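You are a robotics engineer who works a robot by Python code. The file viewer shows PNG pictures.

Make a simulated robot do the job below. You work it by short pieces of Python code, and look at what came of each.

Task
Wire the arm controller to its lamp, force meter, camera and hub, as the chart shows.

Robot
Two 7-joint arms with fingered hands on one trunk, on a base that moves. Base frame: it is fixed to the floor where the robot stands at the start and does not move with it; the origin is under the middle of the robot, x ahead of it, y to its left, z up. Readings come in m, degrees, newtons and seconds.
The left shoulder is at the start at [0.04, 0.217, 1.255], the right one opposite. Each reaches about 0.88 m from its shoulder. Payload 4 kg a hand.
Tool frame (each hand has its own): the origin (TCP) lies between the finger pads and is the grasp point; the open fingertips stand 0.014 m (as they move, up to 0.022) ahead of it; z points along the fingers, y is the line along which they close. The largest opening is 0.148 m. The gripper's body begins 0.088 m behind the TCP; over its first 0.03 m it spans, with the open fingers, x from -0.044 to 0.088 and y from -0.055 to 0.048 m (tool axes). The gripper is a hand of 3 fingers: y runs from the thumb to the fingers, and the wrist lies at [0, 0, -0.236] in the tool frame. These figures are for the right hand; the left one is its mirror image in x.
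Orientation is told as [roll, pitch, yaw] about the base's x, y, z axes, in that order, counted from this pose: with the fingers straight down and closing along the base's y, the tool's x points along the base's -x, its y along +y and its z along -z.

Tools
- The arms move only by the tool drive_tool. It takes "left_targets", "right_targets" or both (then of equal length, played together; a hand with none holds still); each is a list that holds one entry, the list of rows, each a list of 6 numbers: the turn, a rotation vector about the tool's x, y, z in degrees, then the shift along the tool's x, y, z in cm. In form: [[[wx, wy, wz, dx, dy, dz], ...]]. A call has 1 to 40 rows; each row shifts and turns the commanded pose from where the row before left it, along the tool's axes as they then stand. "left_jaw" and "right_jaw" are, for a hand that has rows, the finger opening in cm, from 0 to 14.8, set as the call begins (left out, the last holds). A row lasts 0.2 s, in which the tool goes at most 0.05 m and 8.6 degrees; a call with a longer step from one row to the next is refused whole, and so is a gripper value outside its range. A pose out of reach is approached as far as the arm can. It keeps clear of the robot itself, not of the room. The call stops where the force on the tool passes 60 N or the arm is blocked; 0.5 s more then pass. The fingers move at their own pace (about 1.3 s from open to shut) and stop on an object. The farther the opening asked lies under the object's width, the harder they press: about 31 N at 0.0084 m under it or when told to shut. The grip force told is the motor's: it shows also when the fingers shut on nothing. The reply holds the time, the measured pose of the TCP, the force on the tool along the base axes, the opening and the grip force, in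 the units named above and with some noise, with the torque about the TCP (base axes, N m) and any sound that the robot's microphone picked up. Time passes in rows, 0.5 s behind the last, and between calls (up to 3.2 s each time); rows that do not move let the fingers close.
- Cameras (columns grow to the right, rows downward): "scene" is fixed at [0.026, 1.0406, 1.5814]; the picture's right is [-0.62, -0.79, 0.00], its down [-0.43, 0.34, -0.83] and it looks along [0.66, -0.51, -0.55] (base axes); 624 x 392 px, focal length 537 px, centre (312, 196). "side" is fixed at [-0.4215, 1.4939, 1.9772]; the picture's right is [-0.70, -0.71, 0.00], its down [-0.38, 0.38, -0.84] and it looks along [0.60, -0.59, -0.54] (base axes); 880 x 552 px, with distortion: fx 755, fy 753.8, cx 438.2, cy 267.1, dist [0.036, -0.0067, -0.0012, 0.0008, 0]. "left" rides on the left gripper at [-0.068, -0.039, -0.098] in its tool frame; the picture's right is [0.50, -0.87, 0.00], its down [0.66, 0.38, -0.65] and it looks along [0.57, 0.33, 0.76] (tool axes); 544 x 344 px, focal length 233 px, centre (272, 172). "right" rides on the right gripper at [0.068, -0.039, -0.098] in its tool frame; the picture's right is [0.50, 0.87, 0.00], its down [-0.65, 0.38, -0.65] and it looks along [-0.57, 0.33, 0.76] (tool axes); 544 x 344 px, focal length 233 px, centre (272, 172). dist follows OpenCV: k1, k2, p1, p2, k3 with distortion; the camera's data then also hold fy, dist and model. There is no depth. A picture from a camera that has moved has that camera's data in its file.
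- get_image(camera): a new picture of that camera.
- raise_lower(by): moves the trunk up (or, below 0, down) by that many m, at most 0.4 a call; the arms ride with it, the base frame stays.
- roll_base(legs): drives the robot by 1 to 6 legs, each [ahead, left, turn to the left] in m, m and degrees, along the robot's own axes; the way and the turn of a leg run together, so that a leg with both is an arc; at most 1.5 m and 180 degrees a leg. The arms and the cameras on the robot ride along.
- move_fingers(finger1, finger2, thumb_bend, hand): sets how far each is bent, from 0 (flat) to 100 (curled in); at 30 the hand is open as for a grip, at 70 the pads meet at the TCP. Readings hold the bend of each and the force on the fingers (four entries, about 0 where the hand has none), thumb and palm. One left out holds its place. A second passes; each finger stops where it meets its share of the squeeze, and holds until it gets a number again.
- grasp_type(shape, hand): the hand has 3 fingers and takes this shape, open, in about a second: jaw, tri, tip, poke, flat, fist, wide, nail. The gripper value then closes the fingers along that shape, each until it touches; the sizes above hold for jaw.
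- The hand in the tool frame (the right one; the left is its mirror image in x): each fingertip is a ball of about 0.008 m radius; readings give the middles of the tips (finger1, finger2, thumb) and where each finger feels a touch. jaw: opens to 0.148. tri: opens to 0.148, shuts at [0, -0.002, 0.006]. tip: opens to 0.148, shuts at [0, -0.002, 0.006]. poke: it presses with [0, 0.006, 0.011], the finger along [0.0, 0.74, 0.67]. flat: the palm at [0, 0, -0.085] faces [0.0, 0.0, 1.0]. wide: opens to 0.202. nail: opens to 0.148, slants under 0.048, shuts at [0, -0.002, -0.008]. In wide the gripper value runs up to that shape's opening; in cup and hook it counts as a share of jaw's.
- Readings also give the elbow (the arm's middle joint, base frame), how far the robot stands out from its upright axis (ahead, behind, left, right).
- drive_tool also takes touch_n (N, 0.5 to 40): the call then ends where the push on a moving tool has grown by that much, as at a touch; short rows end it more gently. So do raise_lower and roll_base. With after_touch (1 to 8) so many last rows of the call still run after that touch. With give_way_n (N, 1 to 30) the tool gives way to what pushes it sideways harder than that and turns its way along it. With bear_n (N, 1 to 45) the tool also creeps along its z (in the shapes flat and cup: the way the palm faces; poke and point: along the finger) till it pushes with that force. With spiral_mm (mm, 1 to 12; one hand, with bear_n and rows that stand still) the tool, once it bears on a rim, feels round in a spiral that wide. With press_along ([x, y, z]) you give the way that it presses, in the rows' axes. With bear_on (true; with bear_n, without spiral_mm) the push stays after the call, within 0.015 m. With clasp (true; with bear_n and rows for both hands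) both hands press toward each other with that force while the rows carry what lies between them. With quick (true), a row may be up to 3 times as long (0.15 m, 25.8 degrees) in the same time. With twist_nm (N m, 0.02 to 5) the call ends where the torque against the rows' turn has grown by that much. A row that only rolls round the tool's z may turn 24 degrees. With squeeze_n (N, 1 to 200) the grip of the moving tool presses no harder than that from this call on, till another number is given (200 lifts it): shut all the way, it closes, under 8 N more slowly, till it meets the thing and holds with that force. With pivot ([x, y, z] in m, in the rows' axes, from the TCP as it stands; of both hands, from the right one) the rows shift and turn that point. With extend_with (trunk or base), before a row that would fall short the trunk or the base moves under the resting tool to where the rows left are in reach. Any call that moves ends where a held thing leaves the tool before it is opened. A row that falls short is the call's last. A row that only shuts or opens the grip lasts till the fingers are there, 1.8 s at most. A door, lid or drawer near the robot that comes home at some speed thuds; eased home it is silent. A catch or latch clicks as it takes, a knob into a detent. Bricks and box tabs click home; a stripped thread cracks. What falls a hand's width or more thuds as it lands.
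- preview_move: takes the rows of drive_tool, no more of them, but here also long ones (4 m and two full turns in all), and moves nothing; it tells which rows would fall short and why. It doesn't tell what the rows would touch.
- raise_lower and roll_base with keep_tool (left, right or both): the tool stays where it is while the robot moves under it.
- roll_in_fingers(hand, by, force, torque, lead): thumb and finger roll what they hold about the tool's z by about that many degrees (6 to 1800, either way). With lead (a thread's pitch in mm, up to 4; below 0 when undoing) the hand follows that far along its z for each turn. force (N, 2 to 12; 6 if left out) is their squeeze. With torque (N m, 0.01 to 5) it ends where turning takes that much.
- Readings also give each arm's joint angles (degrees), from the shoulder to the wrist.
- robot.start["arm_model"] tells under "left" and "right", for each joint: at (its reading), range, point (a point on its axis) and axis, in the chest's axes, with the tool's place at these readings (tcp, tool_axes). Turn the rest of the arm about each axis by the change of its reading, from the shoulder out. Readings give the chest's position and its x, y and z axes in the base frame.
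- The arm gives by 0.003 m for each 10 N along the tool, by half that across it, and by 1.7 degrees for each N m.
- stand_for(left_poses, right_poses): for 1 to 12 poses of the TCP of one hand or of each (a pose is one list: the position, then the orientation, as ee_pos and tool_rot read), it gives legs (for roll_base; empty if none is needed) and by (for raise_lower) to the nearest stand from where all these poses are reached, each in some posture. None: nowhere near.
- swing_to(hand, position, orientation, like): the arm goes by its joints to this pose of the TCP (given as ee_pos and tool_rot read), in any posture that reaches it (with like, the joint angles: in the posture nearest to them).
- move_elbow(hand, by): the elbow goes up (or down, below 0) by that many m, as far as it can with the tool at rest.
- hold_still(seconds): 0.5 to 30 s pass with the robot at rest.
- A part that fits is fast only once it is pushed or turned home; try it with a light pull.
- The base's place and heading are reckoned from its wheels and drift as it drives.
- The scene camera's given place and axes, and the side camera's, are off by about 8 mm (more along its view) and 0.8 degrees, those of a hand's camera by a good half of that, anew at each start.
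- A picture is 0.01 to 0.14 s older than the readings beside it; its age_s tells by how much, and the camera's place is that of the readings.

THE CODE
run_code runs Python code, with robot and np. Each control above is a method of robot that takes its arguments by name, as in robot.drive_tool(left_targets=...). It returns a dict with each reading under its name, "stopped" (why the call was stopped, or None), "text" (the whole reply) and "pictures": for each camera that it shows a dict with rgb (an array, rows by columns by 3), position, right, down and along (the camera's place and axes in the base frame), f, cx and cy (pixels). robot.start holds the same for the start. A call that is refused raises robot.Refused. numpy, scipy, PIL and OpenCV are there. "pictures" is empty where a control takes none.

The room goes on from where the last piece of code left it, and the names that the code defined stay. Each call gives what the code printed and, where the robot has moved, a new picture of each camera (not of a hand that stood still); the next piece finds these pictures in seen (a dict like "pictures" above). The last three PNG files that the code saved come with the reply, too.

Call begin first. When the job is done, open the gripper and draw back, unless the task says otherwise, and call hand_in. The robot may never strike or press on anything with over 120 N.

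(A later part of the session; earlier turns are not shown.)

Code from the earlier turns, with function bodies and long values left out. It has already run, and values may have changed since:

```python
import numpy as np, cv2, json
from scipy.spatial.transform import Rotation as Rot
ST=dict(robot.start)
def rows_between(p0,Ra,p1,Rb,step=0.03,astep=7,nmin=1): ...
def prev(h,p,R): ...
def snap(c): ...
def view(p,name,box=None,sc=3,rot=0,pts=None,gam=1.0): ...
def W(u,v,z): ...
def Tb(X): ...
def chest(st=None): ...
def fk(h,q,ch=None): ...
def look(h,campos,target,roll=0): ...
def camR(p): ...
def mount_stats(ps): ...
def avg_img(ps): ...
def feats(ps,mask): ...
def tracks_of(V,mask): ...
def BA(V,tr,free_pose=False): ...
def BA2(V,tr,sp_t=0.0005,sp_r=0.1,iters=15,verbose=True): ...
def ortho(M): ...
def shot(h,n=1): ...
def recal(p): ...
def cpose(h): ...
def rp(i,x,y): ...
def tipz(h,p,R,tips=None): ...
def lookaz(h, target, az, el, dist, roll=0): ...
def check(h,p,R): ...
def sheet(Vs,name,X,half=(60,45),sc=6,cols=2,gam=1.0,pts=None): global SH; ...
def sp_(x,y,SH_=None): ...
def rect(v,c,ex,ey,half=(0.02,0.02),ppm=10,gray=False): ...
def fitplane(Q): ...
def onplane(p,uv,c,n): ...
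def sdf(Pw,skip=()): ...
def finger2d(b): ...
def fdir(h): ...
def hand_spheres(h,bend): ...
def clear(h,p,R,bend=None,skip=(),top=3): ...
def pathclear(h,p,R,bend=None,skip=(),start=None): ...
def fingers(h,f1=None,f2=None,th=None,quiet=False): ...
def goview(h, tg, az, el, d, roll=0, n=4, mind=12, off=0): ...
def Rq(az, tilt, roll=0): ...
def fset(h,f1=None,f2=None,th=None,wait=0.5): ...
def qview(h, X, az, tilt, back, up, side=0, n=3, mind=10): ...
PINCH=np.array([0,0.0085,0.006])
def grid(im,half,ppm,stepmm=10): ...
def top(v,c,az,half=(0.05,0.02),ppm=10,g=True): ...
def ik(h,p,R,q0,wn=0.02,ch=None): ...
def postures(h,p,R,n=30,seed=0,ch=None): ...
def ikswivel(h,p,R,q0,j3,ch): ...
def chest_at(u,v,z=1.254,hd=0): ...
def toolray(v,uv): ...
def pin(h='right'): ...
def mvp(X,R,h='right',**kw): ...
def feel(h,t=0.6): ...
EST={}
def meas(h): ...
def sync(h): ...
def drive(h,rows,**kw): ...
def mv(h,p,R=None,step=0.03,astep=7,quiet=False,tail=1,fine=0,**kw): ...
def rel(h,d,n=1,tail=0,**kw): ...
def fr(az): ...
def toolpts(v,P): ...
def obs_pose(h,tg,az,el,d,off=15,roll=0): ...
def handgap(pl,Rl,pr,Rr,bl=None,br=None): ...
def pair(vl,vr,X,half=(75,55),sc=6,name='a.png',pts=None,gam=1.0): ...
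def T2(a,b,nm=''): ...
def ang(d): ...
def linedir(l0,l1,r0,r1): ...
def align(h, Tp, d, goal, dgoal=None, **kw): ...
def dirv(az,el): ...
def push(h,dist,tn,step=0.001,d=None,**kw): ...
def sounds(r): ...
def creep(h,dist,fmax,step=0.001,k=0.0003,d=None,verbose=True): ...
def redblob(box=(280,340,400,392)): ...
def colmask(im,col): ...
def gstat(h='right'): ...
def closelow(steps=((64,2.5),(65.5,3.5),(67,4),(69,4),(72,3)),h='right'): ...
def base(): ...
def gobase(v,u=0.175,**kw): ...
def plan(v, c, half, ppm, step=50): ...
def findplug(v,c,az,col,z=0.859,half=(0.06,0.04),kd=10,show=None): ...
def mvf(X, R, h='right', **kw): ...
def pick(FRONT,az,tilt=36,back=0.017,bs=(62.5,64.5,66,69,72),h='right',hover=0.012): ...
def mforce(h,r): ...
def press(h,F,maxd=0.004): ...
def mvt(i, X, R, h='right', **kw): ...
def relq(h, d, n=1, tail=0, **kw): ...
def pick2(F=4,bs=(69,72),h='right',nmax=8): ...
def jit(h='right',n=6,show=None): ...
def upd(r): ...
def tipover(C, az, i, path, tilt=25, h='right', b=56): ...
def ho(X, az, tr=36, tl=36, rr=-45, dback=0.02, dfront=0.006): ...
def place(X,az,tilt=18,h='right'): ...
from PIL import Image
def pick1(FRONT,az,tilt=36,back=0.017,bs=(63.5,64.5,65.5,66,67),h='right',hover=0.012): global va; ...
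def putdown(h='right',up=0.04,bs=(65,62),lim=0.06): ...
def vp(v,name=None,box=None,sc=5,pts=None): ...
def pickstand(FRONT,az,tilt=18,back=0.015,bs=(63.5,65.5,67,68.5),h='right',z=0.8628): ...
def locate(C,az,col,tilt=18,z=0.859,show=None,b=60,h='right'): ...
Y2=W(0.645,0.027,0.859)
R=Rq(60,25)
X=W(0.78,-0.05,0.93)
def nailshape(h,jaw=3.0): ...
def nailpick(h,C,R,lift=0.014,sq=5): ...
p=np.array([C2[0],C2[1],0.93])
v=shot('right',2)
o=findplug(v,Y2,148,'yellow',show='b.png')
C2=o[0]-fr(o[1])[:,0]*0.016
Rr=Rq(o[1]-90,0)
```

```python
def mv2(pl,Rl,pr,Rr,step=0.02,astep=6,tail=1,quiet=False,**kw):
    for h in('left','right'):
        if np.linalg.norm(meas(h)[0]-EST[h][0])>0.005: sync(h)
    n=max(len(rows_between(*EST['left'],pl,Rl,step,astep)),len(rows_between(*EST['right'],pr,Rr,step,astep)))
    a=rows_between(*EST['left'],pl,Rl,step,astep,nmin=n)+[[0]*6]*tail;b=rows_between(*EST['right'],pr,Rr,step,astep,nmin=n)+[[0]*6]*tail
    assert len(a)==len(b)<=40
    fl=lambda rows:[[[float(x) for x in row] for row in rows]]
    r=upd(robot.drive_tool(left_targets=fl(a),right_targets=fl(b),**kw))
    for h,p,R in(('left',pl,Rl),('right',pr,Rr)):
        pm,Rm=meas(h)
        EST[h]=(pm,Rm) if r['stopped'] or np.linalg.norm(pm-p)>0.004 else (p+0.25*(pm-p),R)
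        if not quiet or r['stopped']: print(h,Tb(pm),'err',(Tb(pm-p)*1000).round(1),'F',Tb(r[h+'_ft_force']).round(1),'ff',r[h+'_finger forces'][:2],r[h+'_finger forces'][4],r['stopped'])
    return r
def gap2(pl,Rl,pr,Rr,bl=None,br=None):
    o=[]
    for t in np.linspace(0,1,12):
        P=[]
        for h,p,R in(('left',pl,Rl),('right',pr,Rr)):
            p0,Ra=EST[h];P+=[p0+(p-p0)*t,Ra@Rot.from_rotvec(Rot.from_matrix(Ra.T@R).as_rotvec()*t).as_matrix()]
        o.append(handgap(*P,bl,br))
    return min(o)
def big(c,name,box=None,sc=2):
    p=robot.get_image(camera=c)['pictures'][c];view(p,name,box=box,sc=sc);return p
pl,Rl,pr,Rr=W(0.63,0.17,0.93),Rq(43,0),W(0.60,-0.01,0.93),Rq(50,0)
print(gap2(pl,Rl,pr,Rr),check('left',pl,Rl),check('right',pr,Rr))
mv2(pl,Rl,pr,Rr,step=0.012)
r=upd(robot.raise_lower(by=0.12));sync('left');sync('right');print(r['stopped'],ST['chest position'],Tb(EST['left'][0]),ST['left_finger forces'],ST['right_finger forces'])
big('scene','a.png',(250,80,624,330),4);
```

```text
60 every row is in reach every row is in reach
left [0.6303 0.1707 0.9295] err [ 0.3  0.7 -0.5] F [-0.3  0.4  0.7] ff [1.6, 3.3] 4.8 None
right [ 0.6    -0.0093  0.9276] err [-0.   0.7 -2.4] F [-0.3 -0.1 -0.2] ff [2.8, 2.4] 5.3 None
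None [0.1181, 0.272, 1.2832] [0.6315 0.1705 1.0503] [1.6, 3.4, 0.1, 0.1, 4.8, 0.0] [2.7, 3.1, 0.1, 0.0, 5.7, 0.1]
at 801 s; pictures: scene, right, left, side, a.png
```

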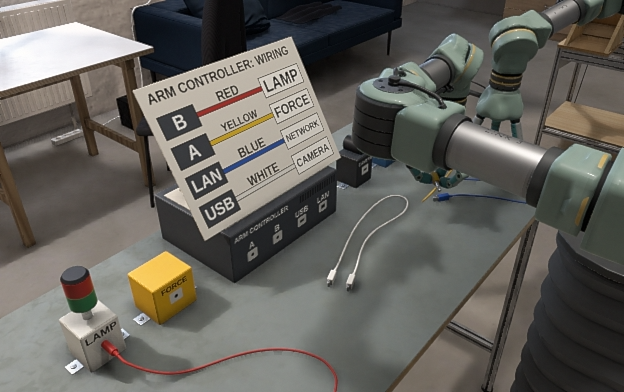

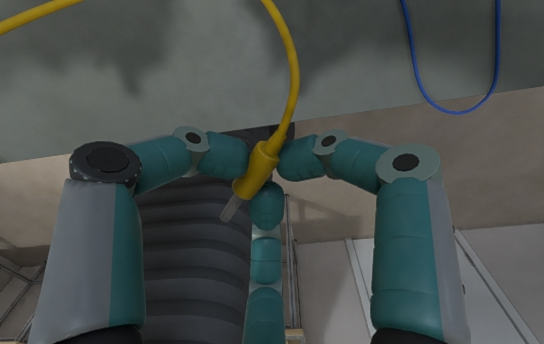

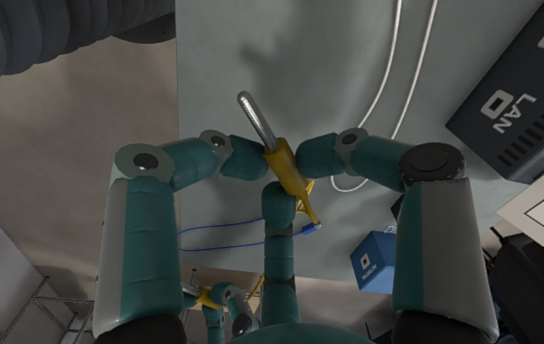

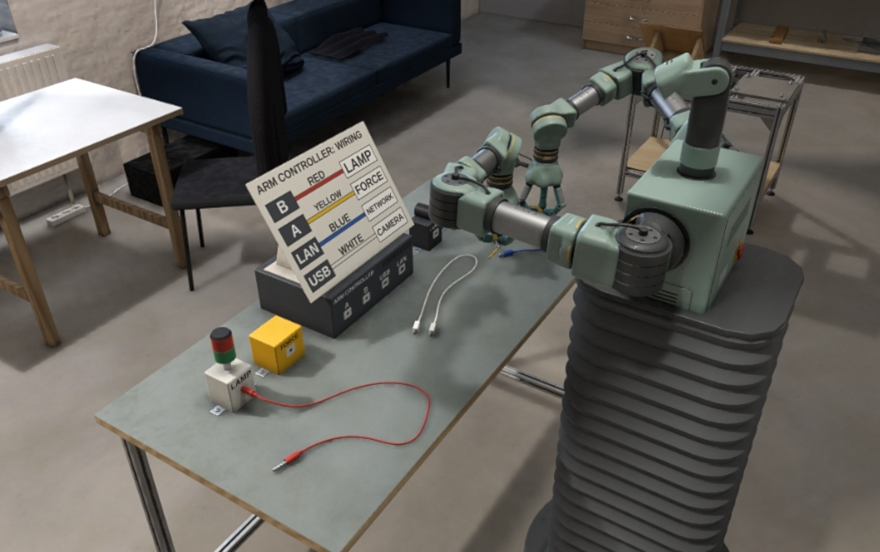

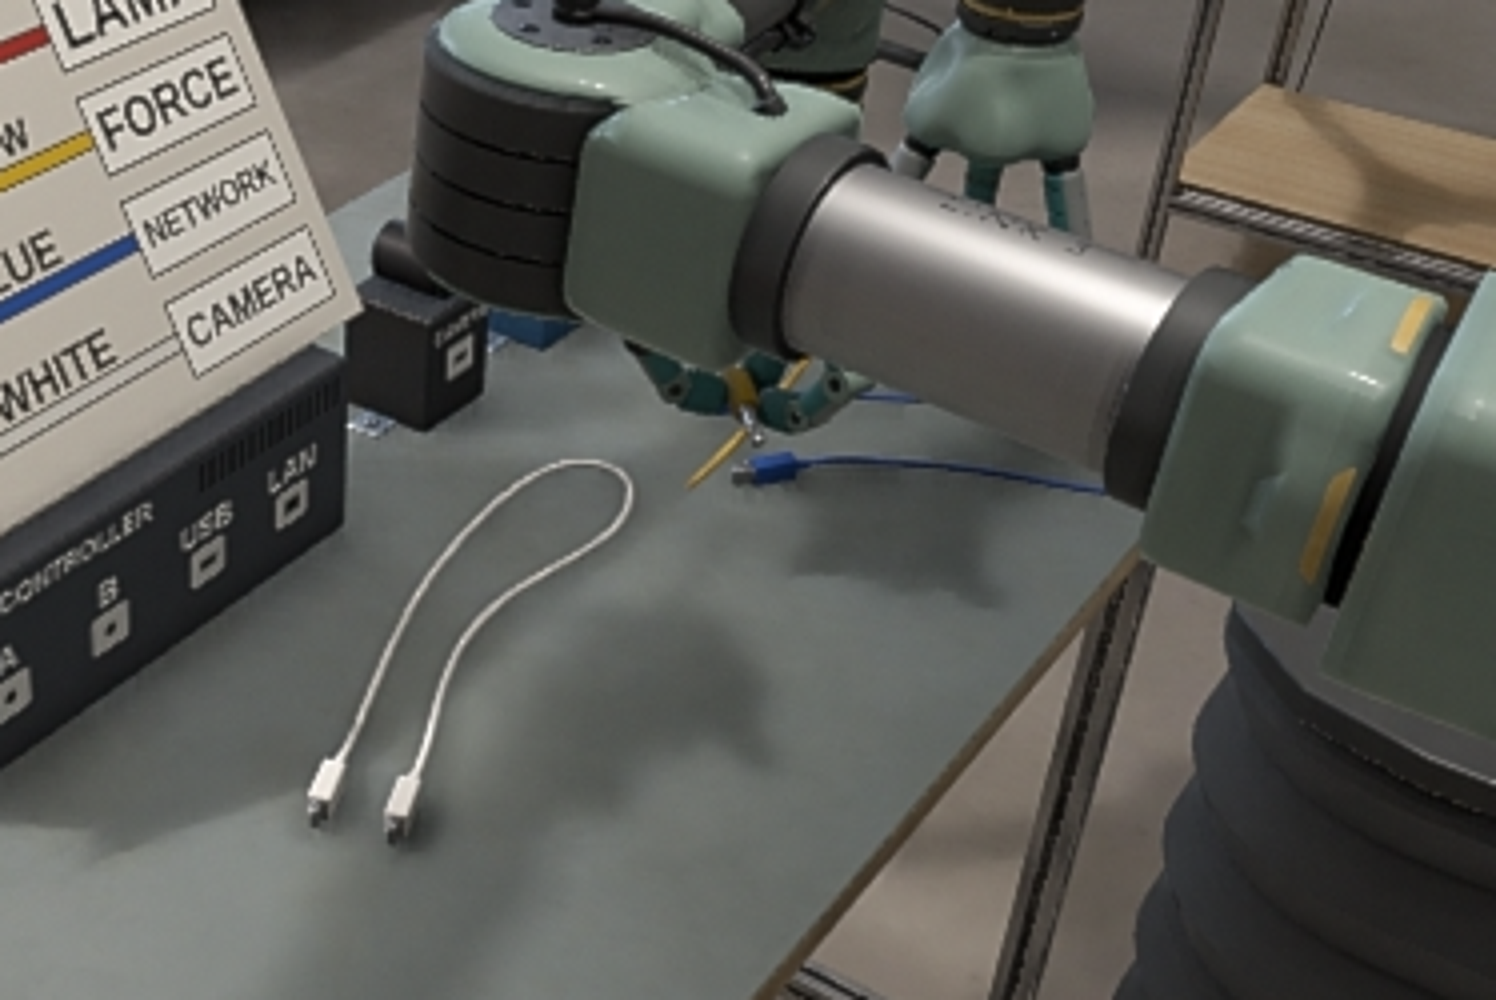

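```python
pl,Rl,pr,Rr=W(0.65,0.20,1.06),Rq(-75,0),W(0.65,0.0,1.06),Rq(-75,0)
print(gap2(pl,Rl,pr,Rr),check('left',pl,Rl),check('right',pr,Rr),pathclear('left',pl,Rl))
mv2(pl,Rl,pr,Rr,astep=5)
print(ST['left_joint angles'],ST['right_joint angles'])
big('side','a.png',(300,100,700,380),4);
```

```text
62 every row is in reach every row is in reach ('table/th', 186.5)
left [0.6495 0.1983 1.0608] err [-0.5 -1.7  0.8] F [-0.3  1.   0. ] ff [1.7, 3.2] 4.7 None
right [ 0.6506 -0.0008  1.0588] err [ 0.6 -0.8 -1.2] F [-0.4  1.1 -0.1] ff [2.9, 3.0] 5.7 None
[101.3, 6.9, -103.6, 90.4, -106.7, 93.1, -21.2] [103.8, 45.0, -107.8, 107.2, -112.0, 95.5, 106.0]
at 807 s; pictures: scene, right, left, side, a.png
```

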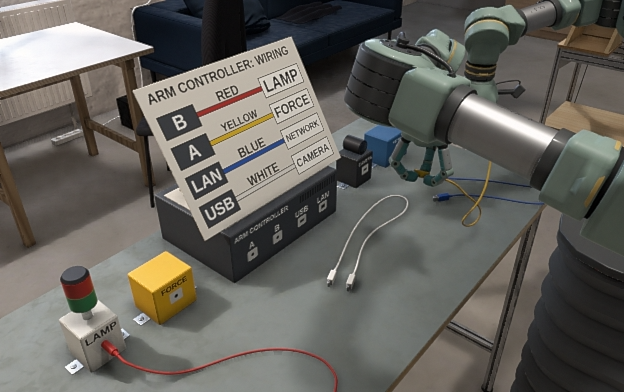

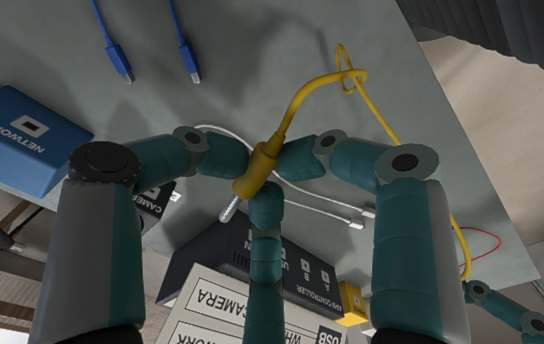

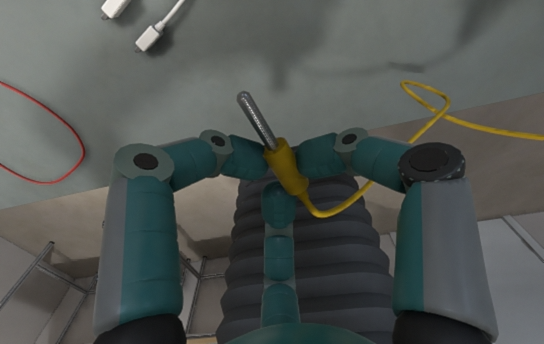

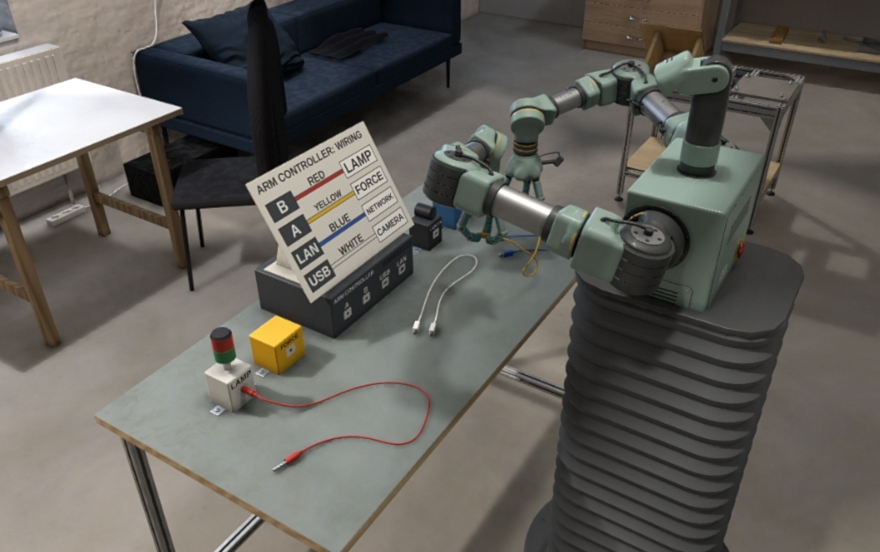

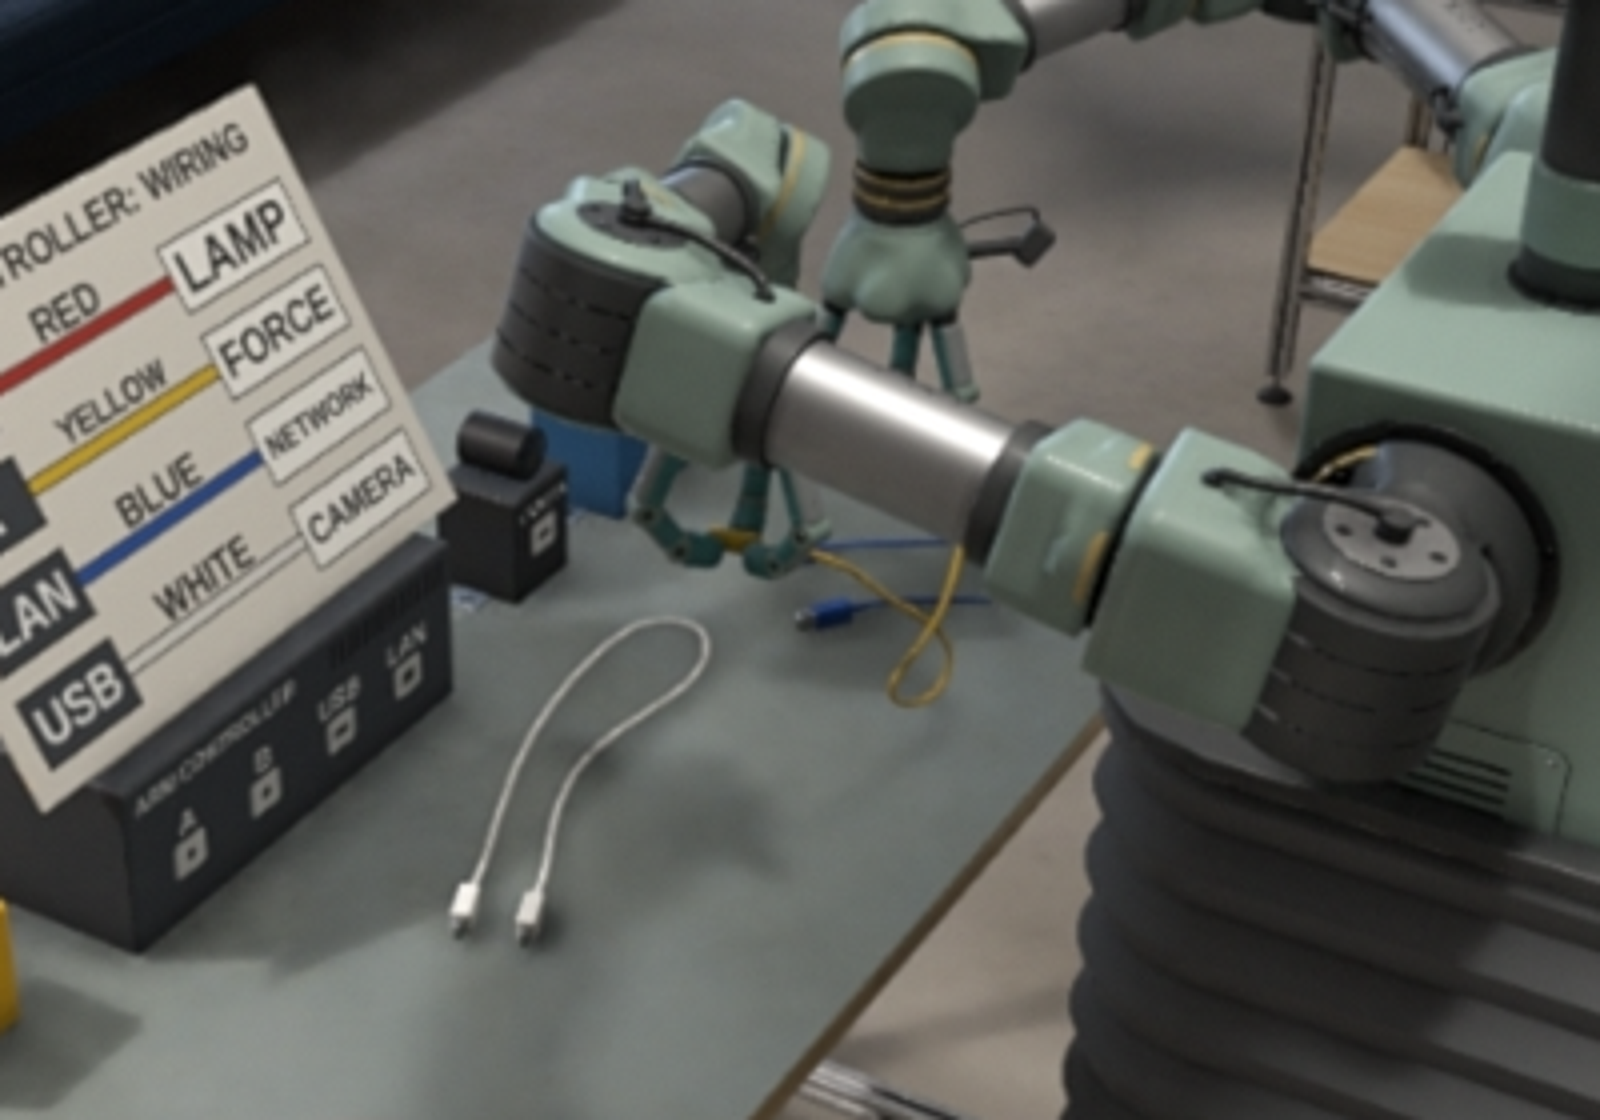

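```python
gobase(0.63)
print(Tb(EST['left'][0]),Tb(EST['right'][0]))
pl,Rl,pr,Rr=W(0.70,0.63,0.98),Rq(-75,0),W(0.70,0.44,0.98),Rq(-85,0)
print(gap2(pl,Rl,pr,Rr))
r=upd(robot.raise_lower(by=-0.08));sync('left');sync('right')
mv2(pl,Rl,pr,Rr)
pl2,pr2=W(0.785,0.625,0.875),W(0.785,0.44,0.875)
print(clear('left',pl2,Rl),clear('right',pr2,Rr),gap2(pl2,Rl,pr2,Rr),check('left',pl2,Rl),check('right',pr2,Rr))
```

```text
base (array([0.1768, 0.6346]), 12.7) None
[0.6536 0.5894 1.0614] [0.6555 0.3885 1.0596]
70
left [0.7002 0.6308 0.9781] err [ 0.2  0.8 -1.9] F [-0.1  0.1  0.1] ff [1.8, 3.3] 4.8 None
right [0.6997 0.4399 0.9791] err [-0.3 -0.1 -0.9] F [-0.7  0.2 -0.3] ff [2.8, 2.9] 5.9 None
[('table/th', 10.0), ('table/f1', 11.3), ('table/f2', 11.3)] [('table/th', 10.0), ('table/f1', 12.7), ('table/f2', 12.7)] 65 every row is in reach every row is in reach
at 813 s; pictures: scene, right, left, side
```

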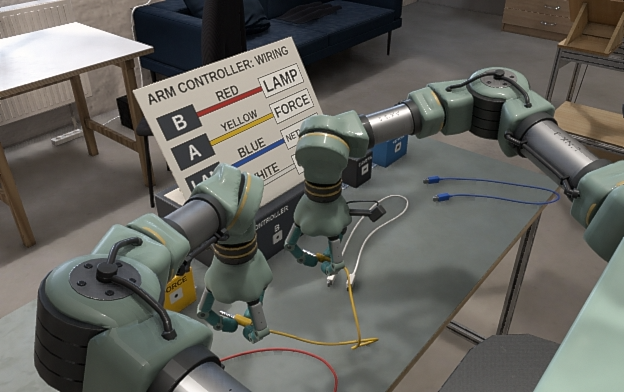

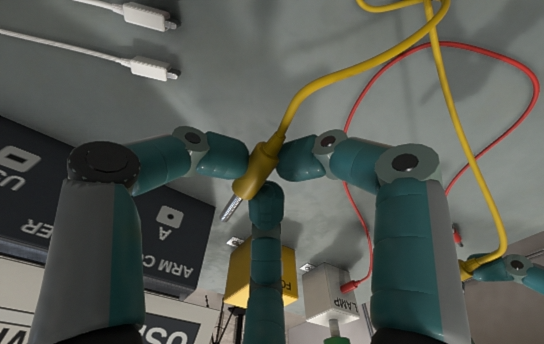

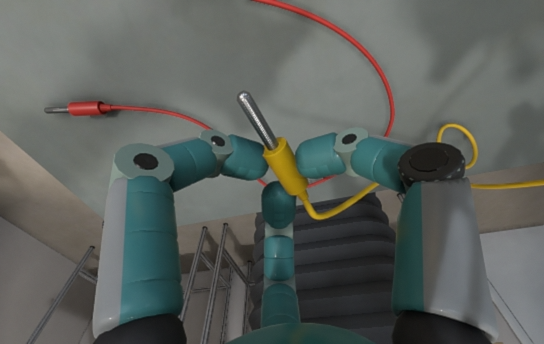

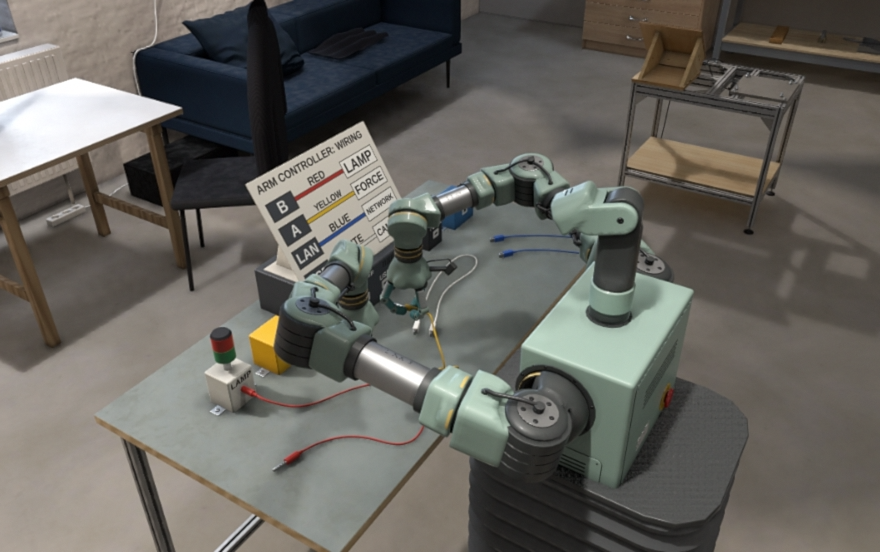

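```python
vl=shot('left',2);vr=shot('right',2)
c=W(0.75,0.55,0.853)
Image.fromarray(np.vstack([plan(vl,c,(0.35,0.2),2),plan(vr,c,(0.35,0.2),2)])).save('a.png')
```

```text
at 813 s; pictures: a.png
```

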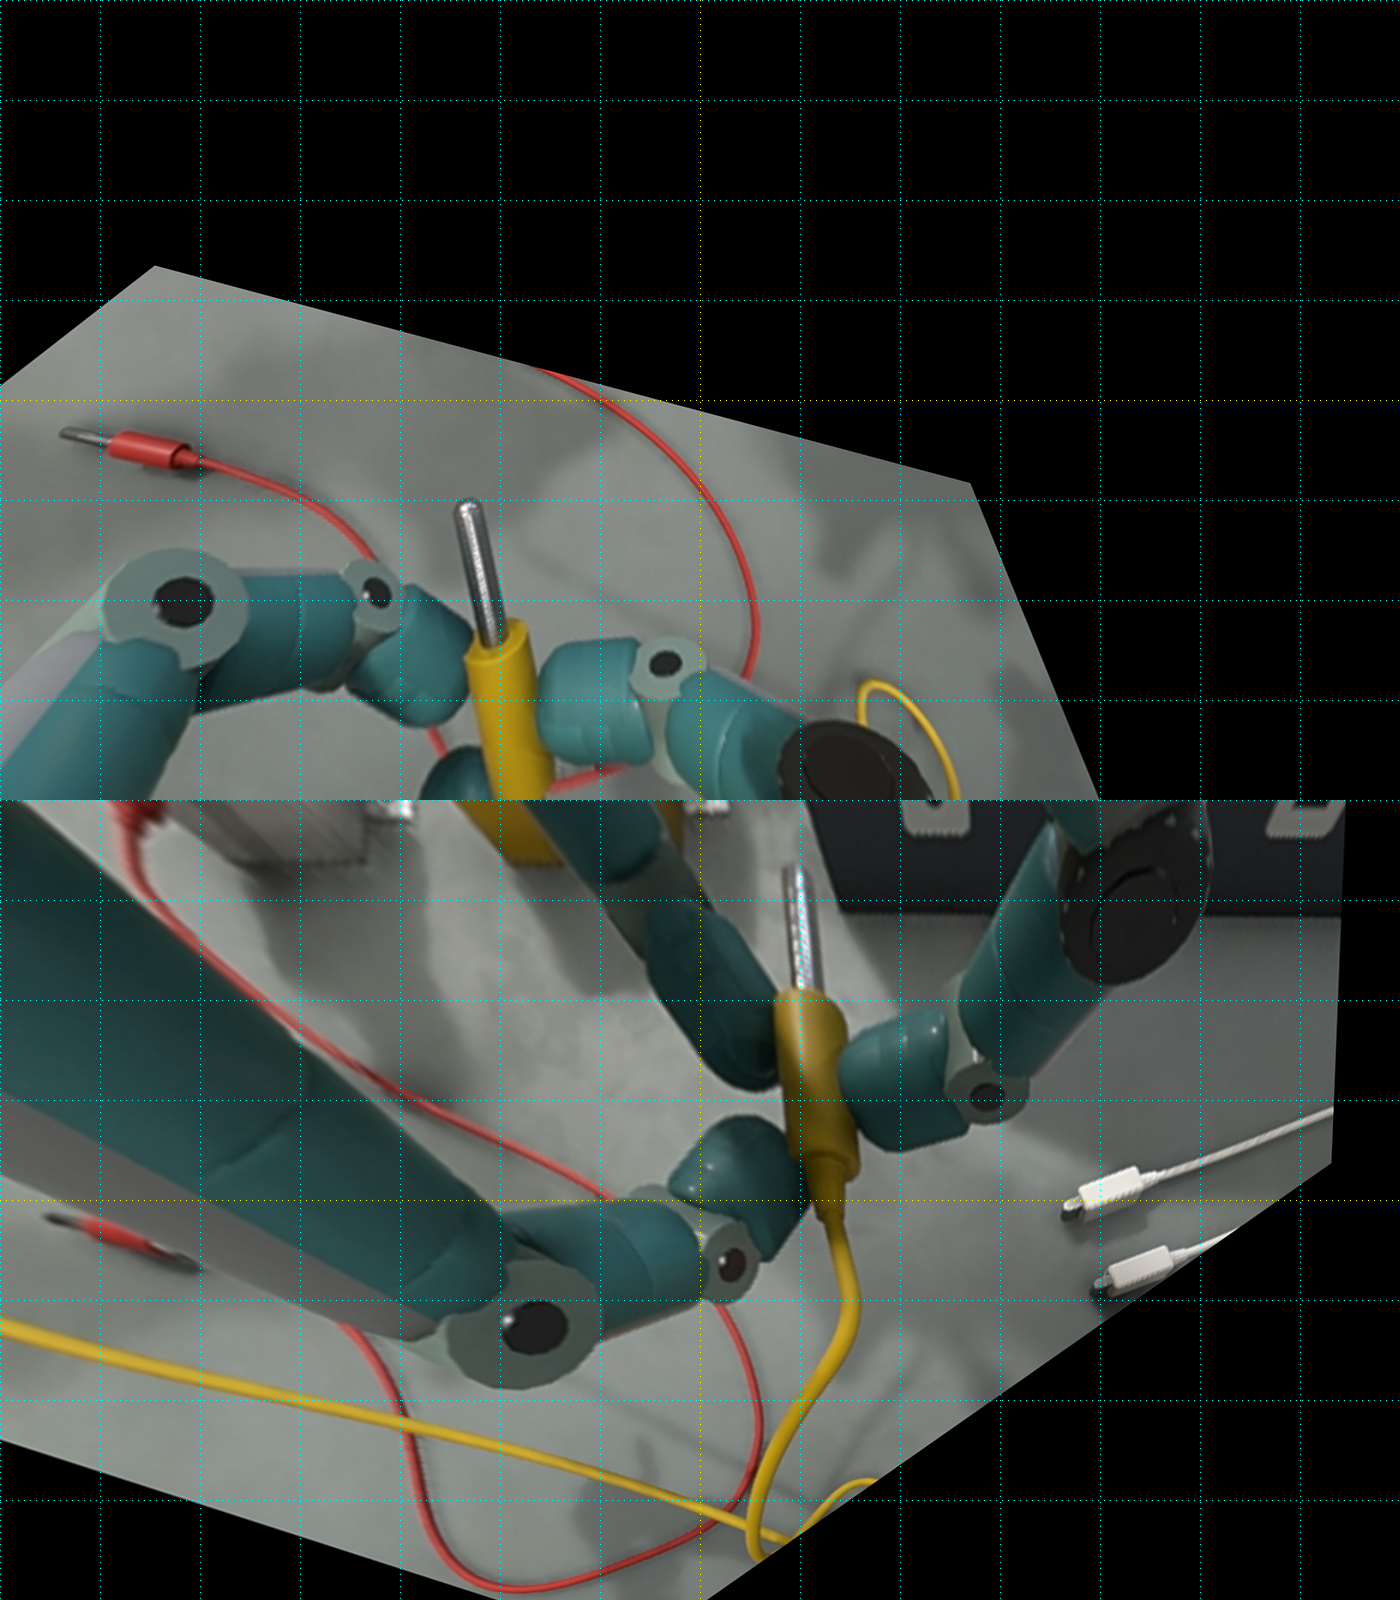

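```python
pl,Rl,pr,Rr=W(0.80,0.58,0.88),Rq(-50,0),W(0.78,0.42,0.88),Rq(-85,0)
print(clear('left',pl-[0,0,0.03],Rl,skip=('table',)),clear('right',pr-[0,0,0.03],Rr,skip=('table',)),gap2(pl,Rl,pr,Rr),check('left',pl,Rl),check('right',pr,Rr))
def naildown(h,jaw=3.2,up=0.04):
    r=relq(h,[0,0,-0.04],30,touch_n=2);print('down',Tb(cpose(h)[0]),bool(r['stopped']),ST[h+'_finger forces'])
    relq(h,[0,0,0.001],1)
    r=drive(h,[[0]*6]*6,**{h+'_jaw':jaw});print(r[h+'_opening'],r[h+'_finger forces'],r['stopped'])
    upd(robot.hold_still(seconds=1))
    va=shot(h,2)
    if up: relq(h,[0,0,up],6,tail=1)
    Image.fromarray(np.hstack([vp(va),vp(shot(h,2))])).save('pick.png')
if gap2(pl,Rl,pr,Rr)>25 and clear('left',pl-[0,0,0.03],Rl,skip=('table',))[0][1]>12:
    mv2(pl,Rl,pr,Rr,step=0.012)
    naildown('left')
```

```text
[('force/cam', 8.1), ('chart/cam', 51.3), ('ctrl/th', 66.2)] [('ctrl/palm', 64.4), ('ctrl/f2', 68.3), ('chart/palm', 86.1)] 41 every row is in reach every row is in reach
at 813 s; pictures: scene, side
```

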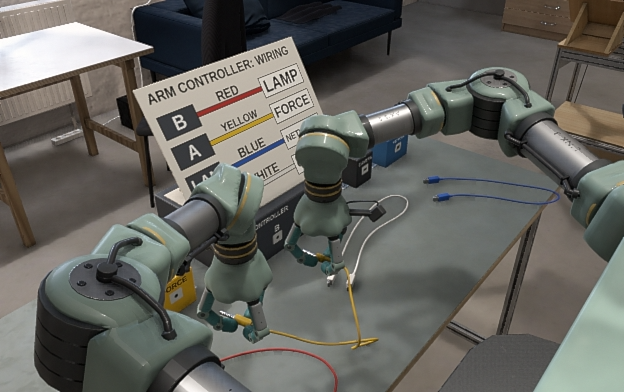

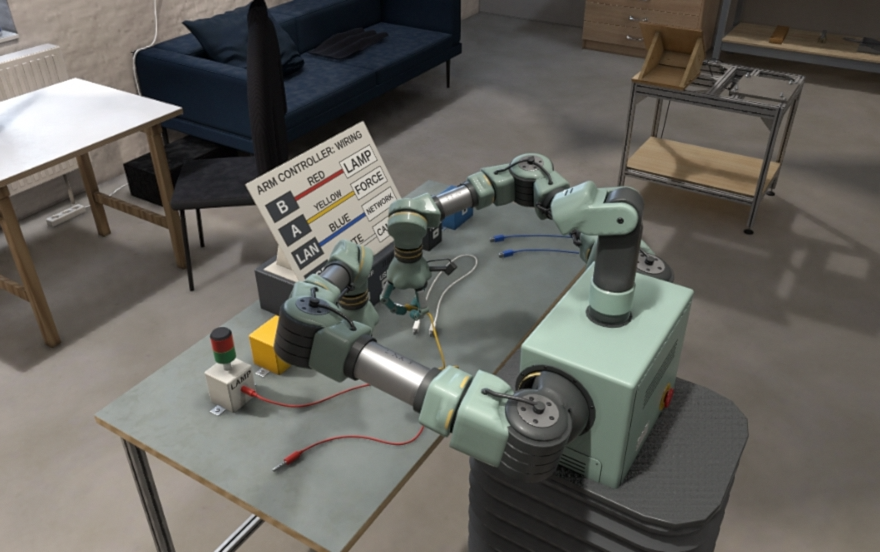

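```python
pl,Rl,pr,Rr=W(0.788,0.575,0.88),Rq(-45,0),W(0.78,0.42,0.88),Rq(-85,0)
print(clear('left',pl-[0,0,0.03],Rl,skip=('table',)),gap2(pl,Rl,pr,Rr))
if gap2(pl,Rl,pr,Rr)>25 and clear('left',pl-[0,0,0.03],Rl,skip=('table',))[0][1]>12:
    mv2(pl,Rl,pr,Rr,step=0.012)
    naildown('left')
```

```text
[('force/cam', 19.4), ('chart/cam', 59.2), ('ctrl/th', 71.2)] 35
left [0.7899 0.5737 0.879 ] err [ 1.9 -1.3 -1. ] F [-0.1  0.2 -0.1] ff [1.7, 3.3] 4.7 None
right [0.7801 0.4194 0.879 ] err [ 0.1 -0.6 -1. ] F [0.4 0.3 0.6] ff [3.0, 2.9] 5.8 None
down [0.7897 0.575  0.8491] True [2.0, 3.3, 0.1, 0.0, 5.1, 0.0]
0.0319 [0.0, 0.0, 0.1, 0.0, 0.1, 0.1] None
at 829 s; pictures: scene, right, left, side, pick.png
```

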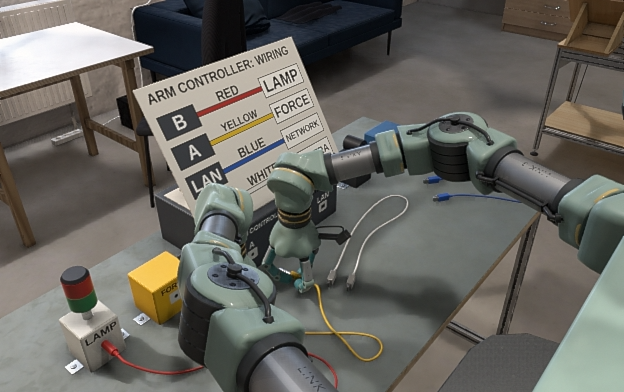

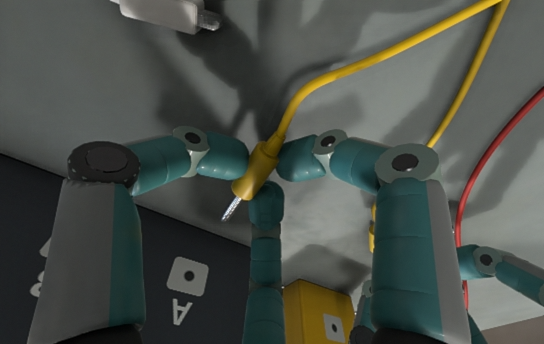

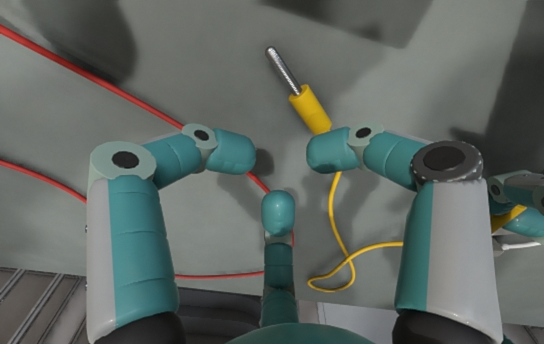

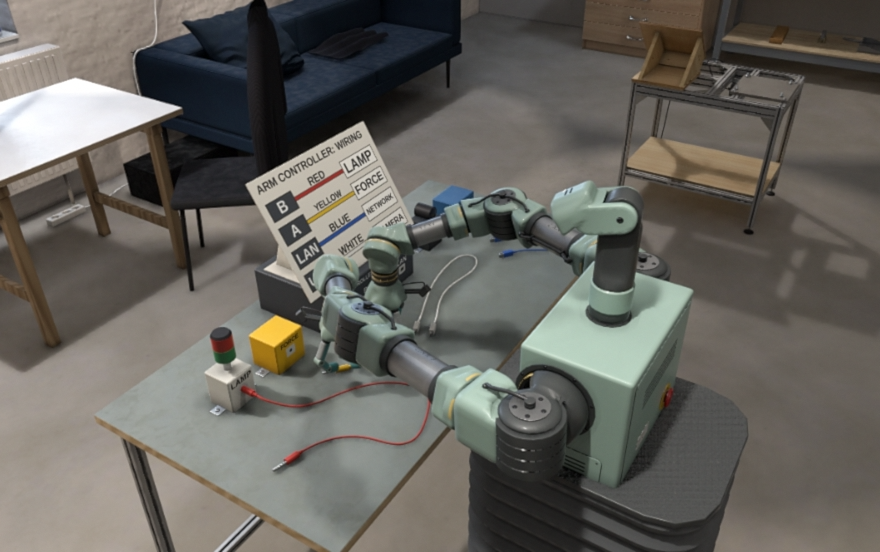

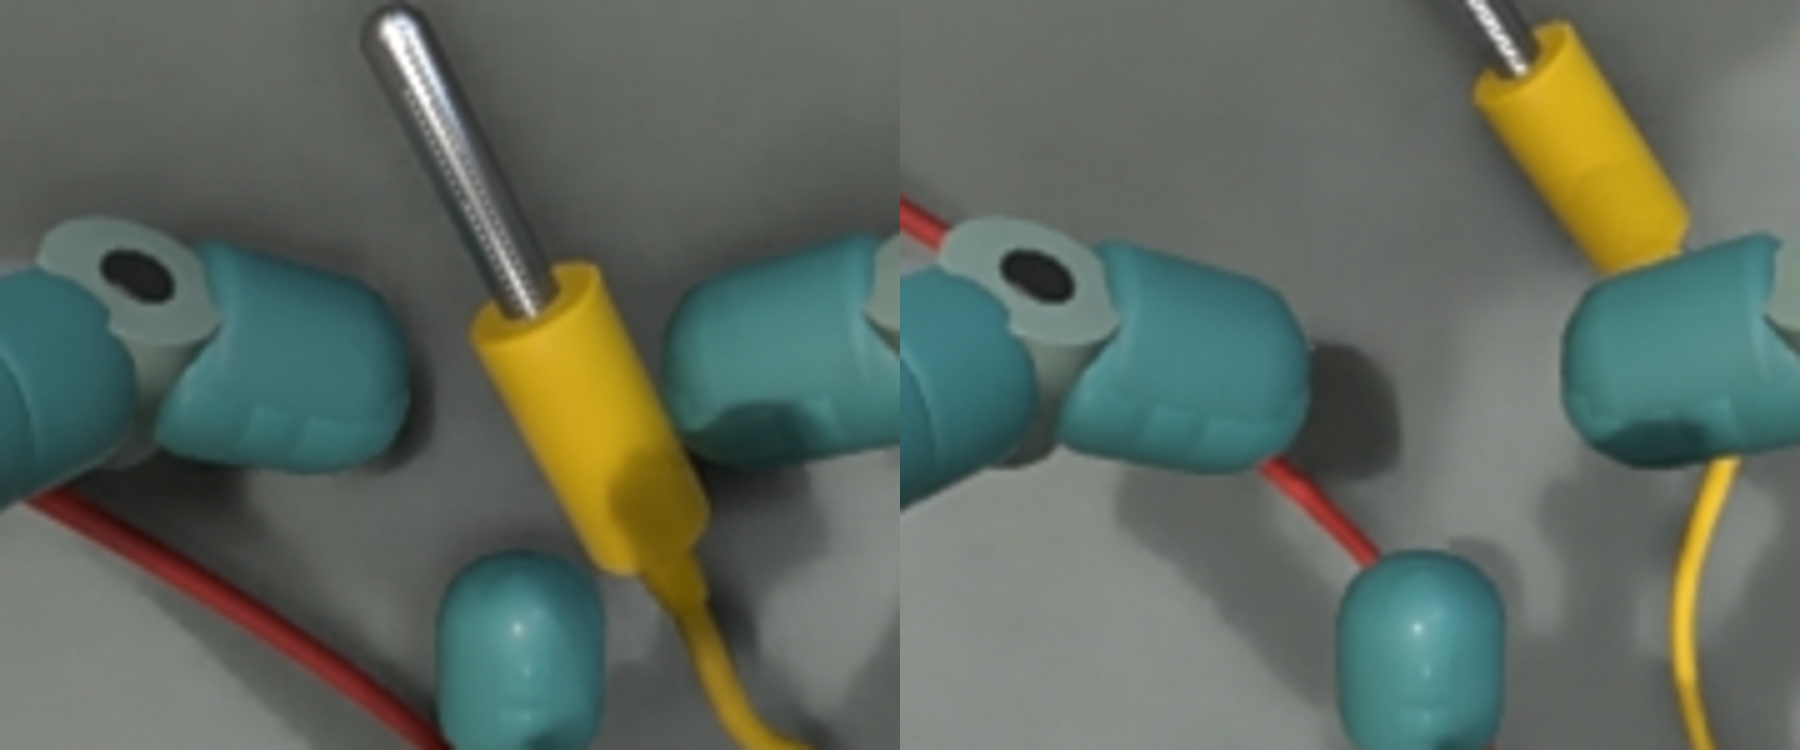

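```python
mv('left',W(0.74,0.68,0.98),Rq(-60,15),quiet=True)
naildown('right')
relq('right',[0,0,0.03],3)
fset('right',60,60,100,2.5)
fset('left',45,100,45,1.5)
print(ST['chest position'])
o=locate(W(0.795,0.42,0.859),5,'yellow',36,show='b.png')
print(ST['right_joint angles'])
```

```text
down [0.7814 0.4195 0.8492] True [3.3, 3.1, 0.0, 0.0, 6.1, 0.0]
0.0313 [0.0, 0.2, 0.1, 0.1, 0.1, 0.1] None
right bend [65.0, 65.0, 100.0] ff [0.0, 0.0, 0.0, 0.0, 0.1, 0.0] gf 0.1 tips [[18.5, 10.8, 0.7], [-19.1, 9.3, 0.2], [-0.3, 20.3, -33.1]] F [-0.1 -0.2  0.1]
left bend [52.0, 83.0, 43.0] ff [0.0, 0.0, 0.0, 0.0, 0.0, 0.1] gf 0.0 tips [[-37.0, 22.3, 2.7], [0.3, -0.2, -24.0], [0.6, -37.6, -6.2]] F [ 0.1 -0.  -0. ]
[0.0299, 0.655, 1.207]
plug front [0.7962 0.4162 0.859 ] az 5.7 width 2.0..15.2 len 23.8
[96.1, 41.3, -121.8, 108.8, -152.6, 60.3, 68.8]
at 856 s; pictures: scene, right, left, side, pick.png, b.png
```

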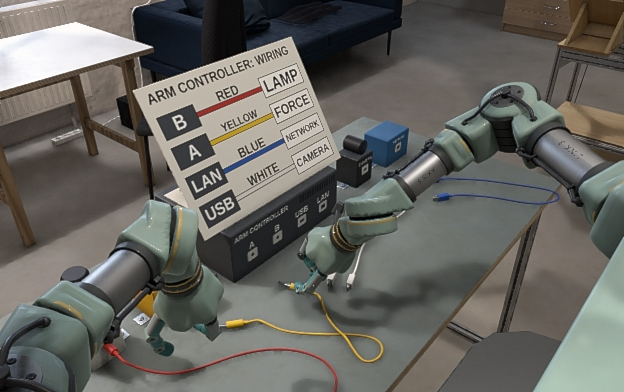

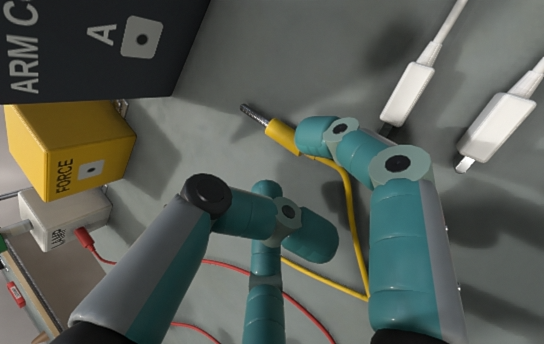

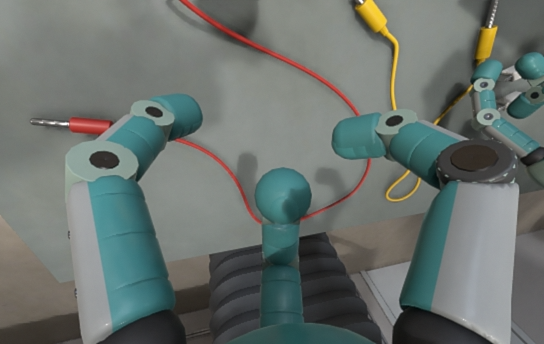

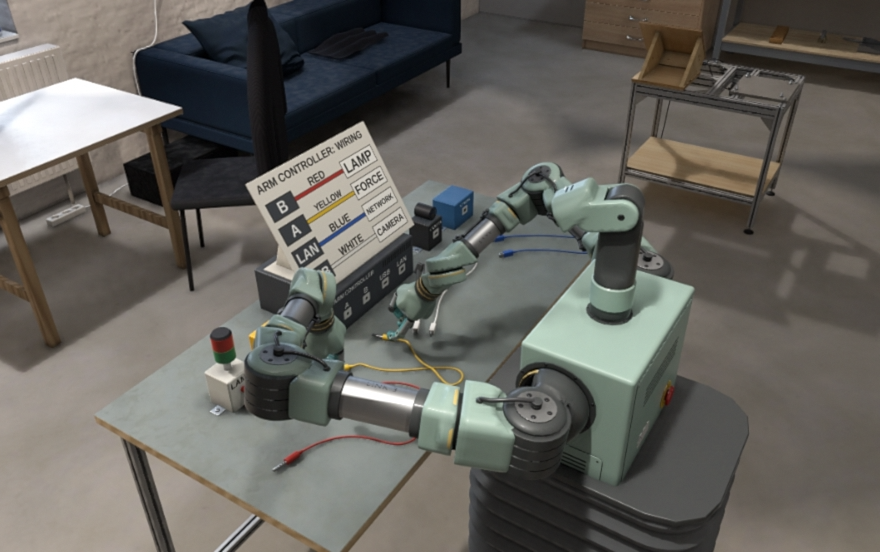

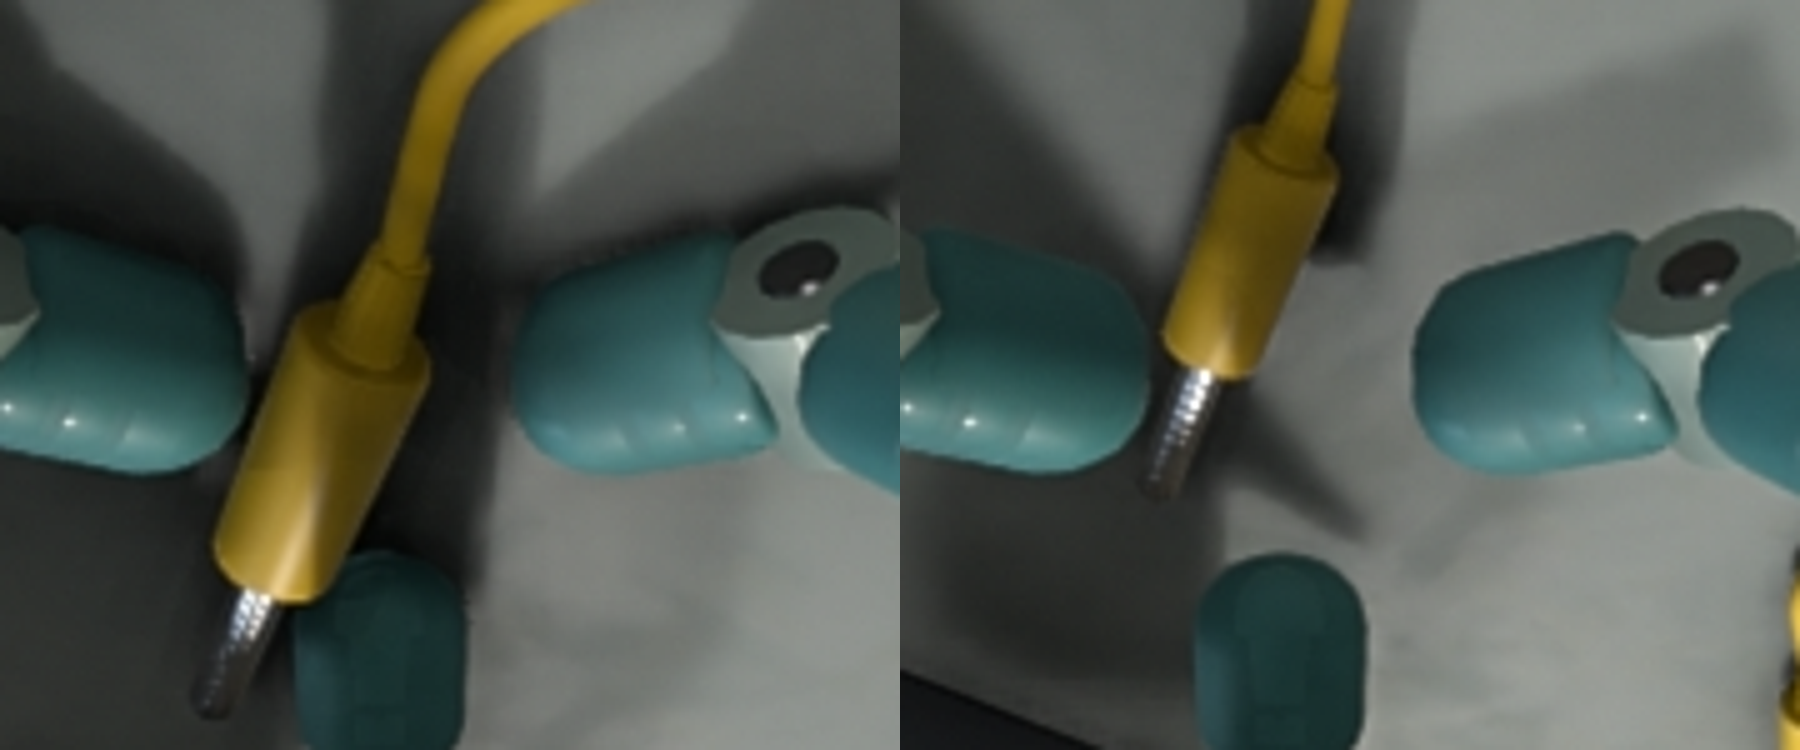

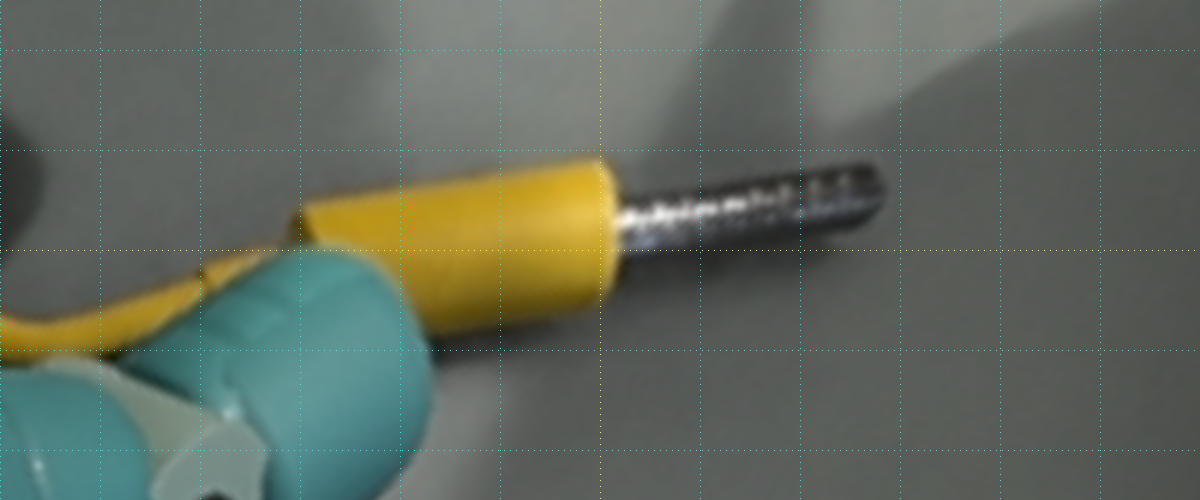

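```python
print(ST['right_bend'],ST['right_fingertips'],ST['left_bend'])
for h in('left','right'): drive(h,[[0]*6],squeeze_n=200)
fset('right',60,60,100,1);fset('left',45,100,45,1)
mvf(W(0.796,0.418,0.859)+fr(12)@[-0.032,-0.01,0.028],Rq(12,36),quiet=True)
o=findplug(shot('right',2),W(0.785,0.416,0.859),12,'yellow',show='b.png')
```

```text
[60.0, 60.0, 100.0] [[0.0228, 0.0138, 0.0064], [-0.0237, 0.013, 0.0065], [-0.0001, 0.029, -0.0392]] [45.0, 100.0, 44.0]
right bend [60.0, 60.0, 100.0] ff [0.0, 0.0, 0.1, 0.0, 0.0, 0.0] gf 0.0 tips [[22.8, 13.8, 6.4], [-23.7, 13.0, 6.5], [-0.1, 28.9, -38.1]] F [-0.3 -0.1  0. ]
left bend [45.0, 100.0, 40.0] ff [0.0, 0.1, 0.0, 0.0, 0.2, 0.0] gf 0.0 tips [[-46.8, 26.6, 6.5], [-17.6, -9.6, -45.3], [0.3, -42.2, -1.3]] F [-0. -0. -0.]
plug front [0.7957 0.4176 0.859 ] az 14.9 width 15.8..16.0 len 35.8
at 861 s; pictures: scene, right, side, b.png
```

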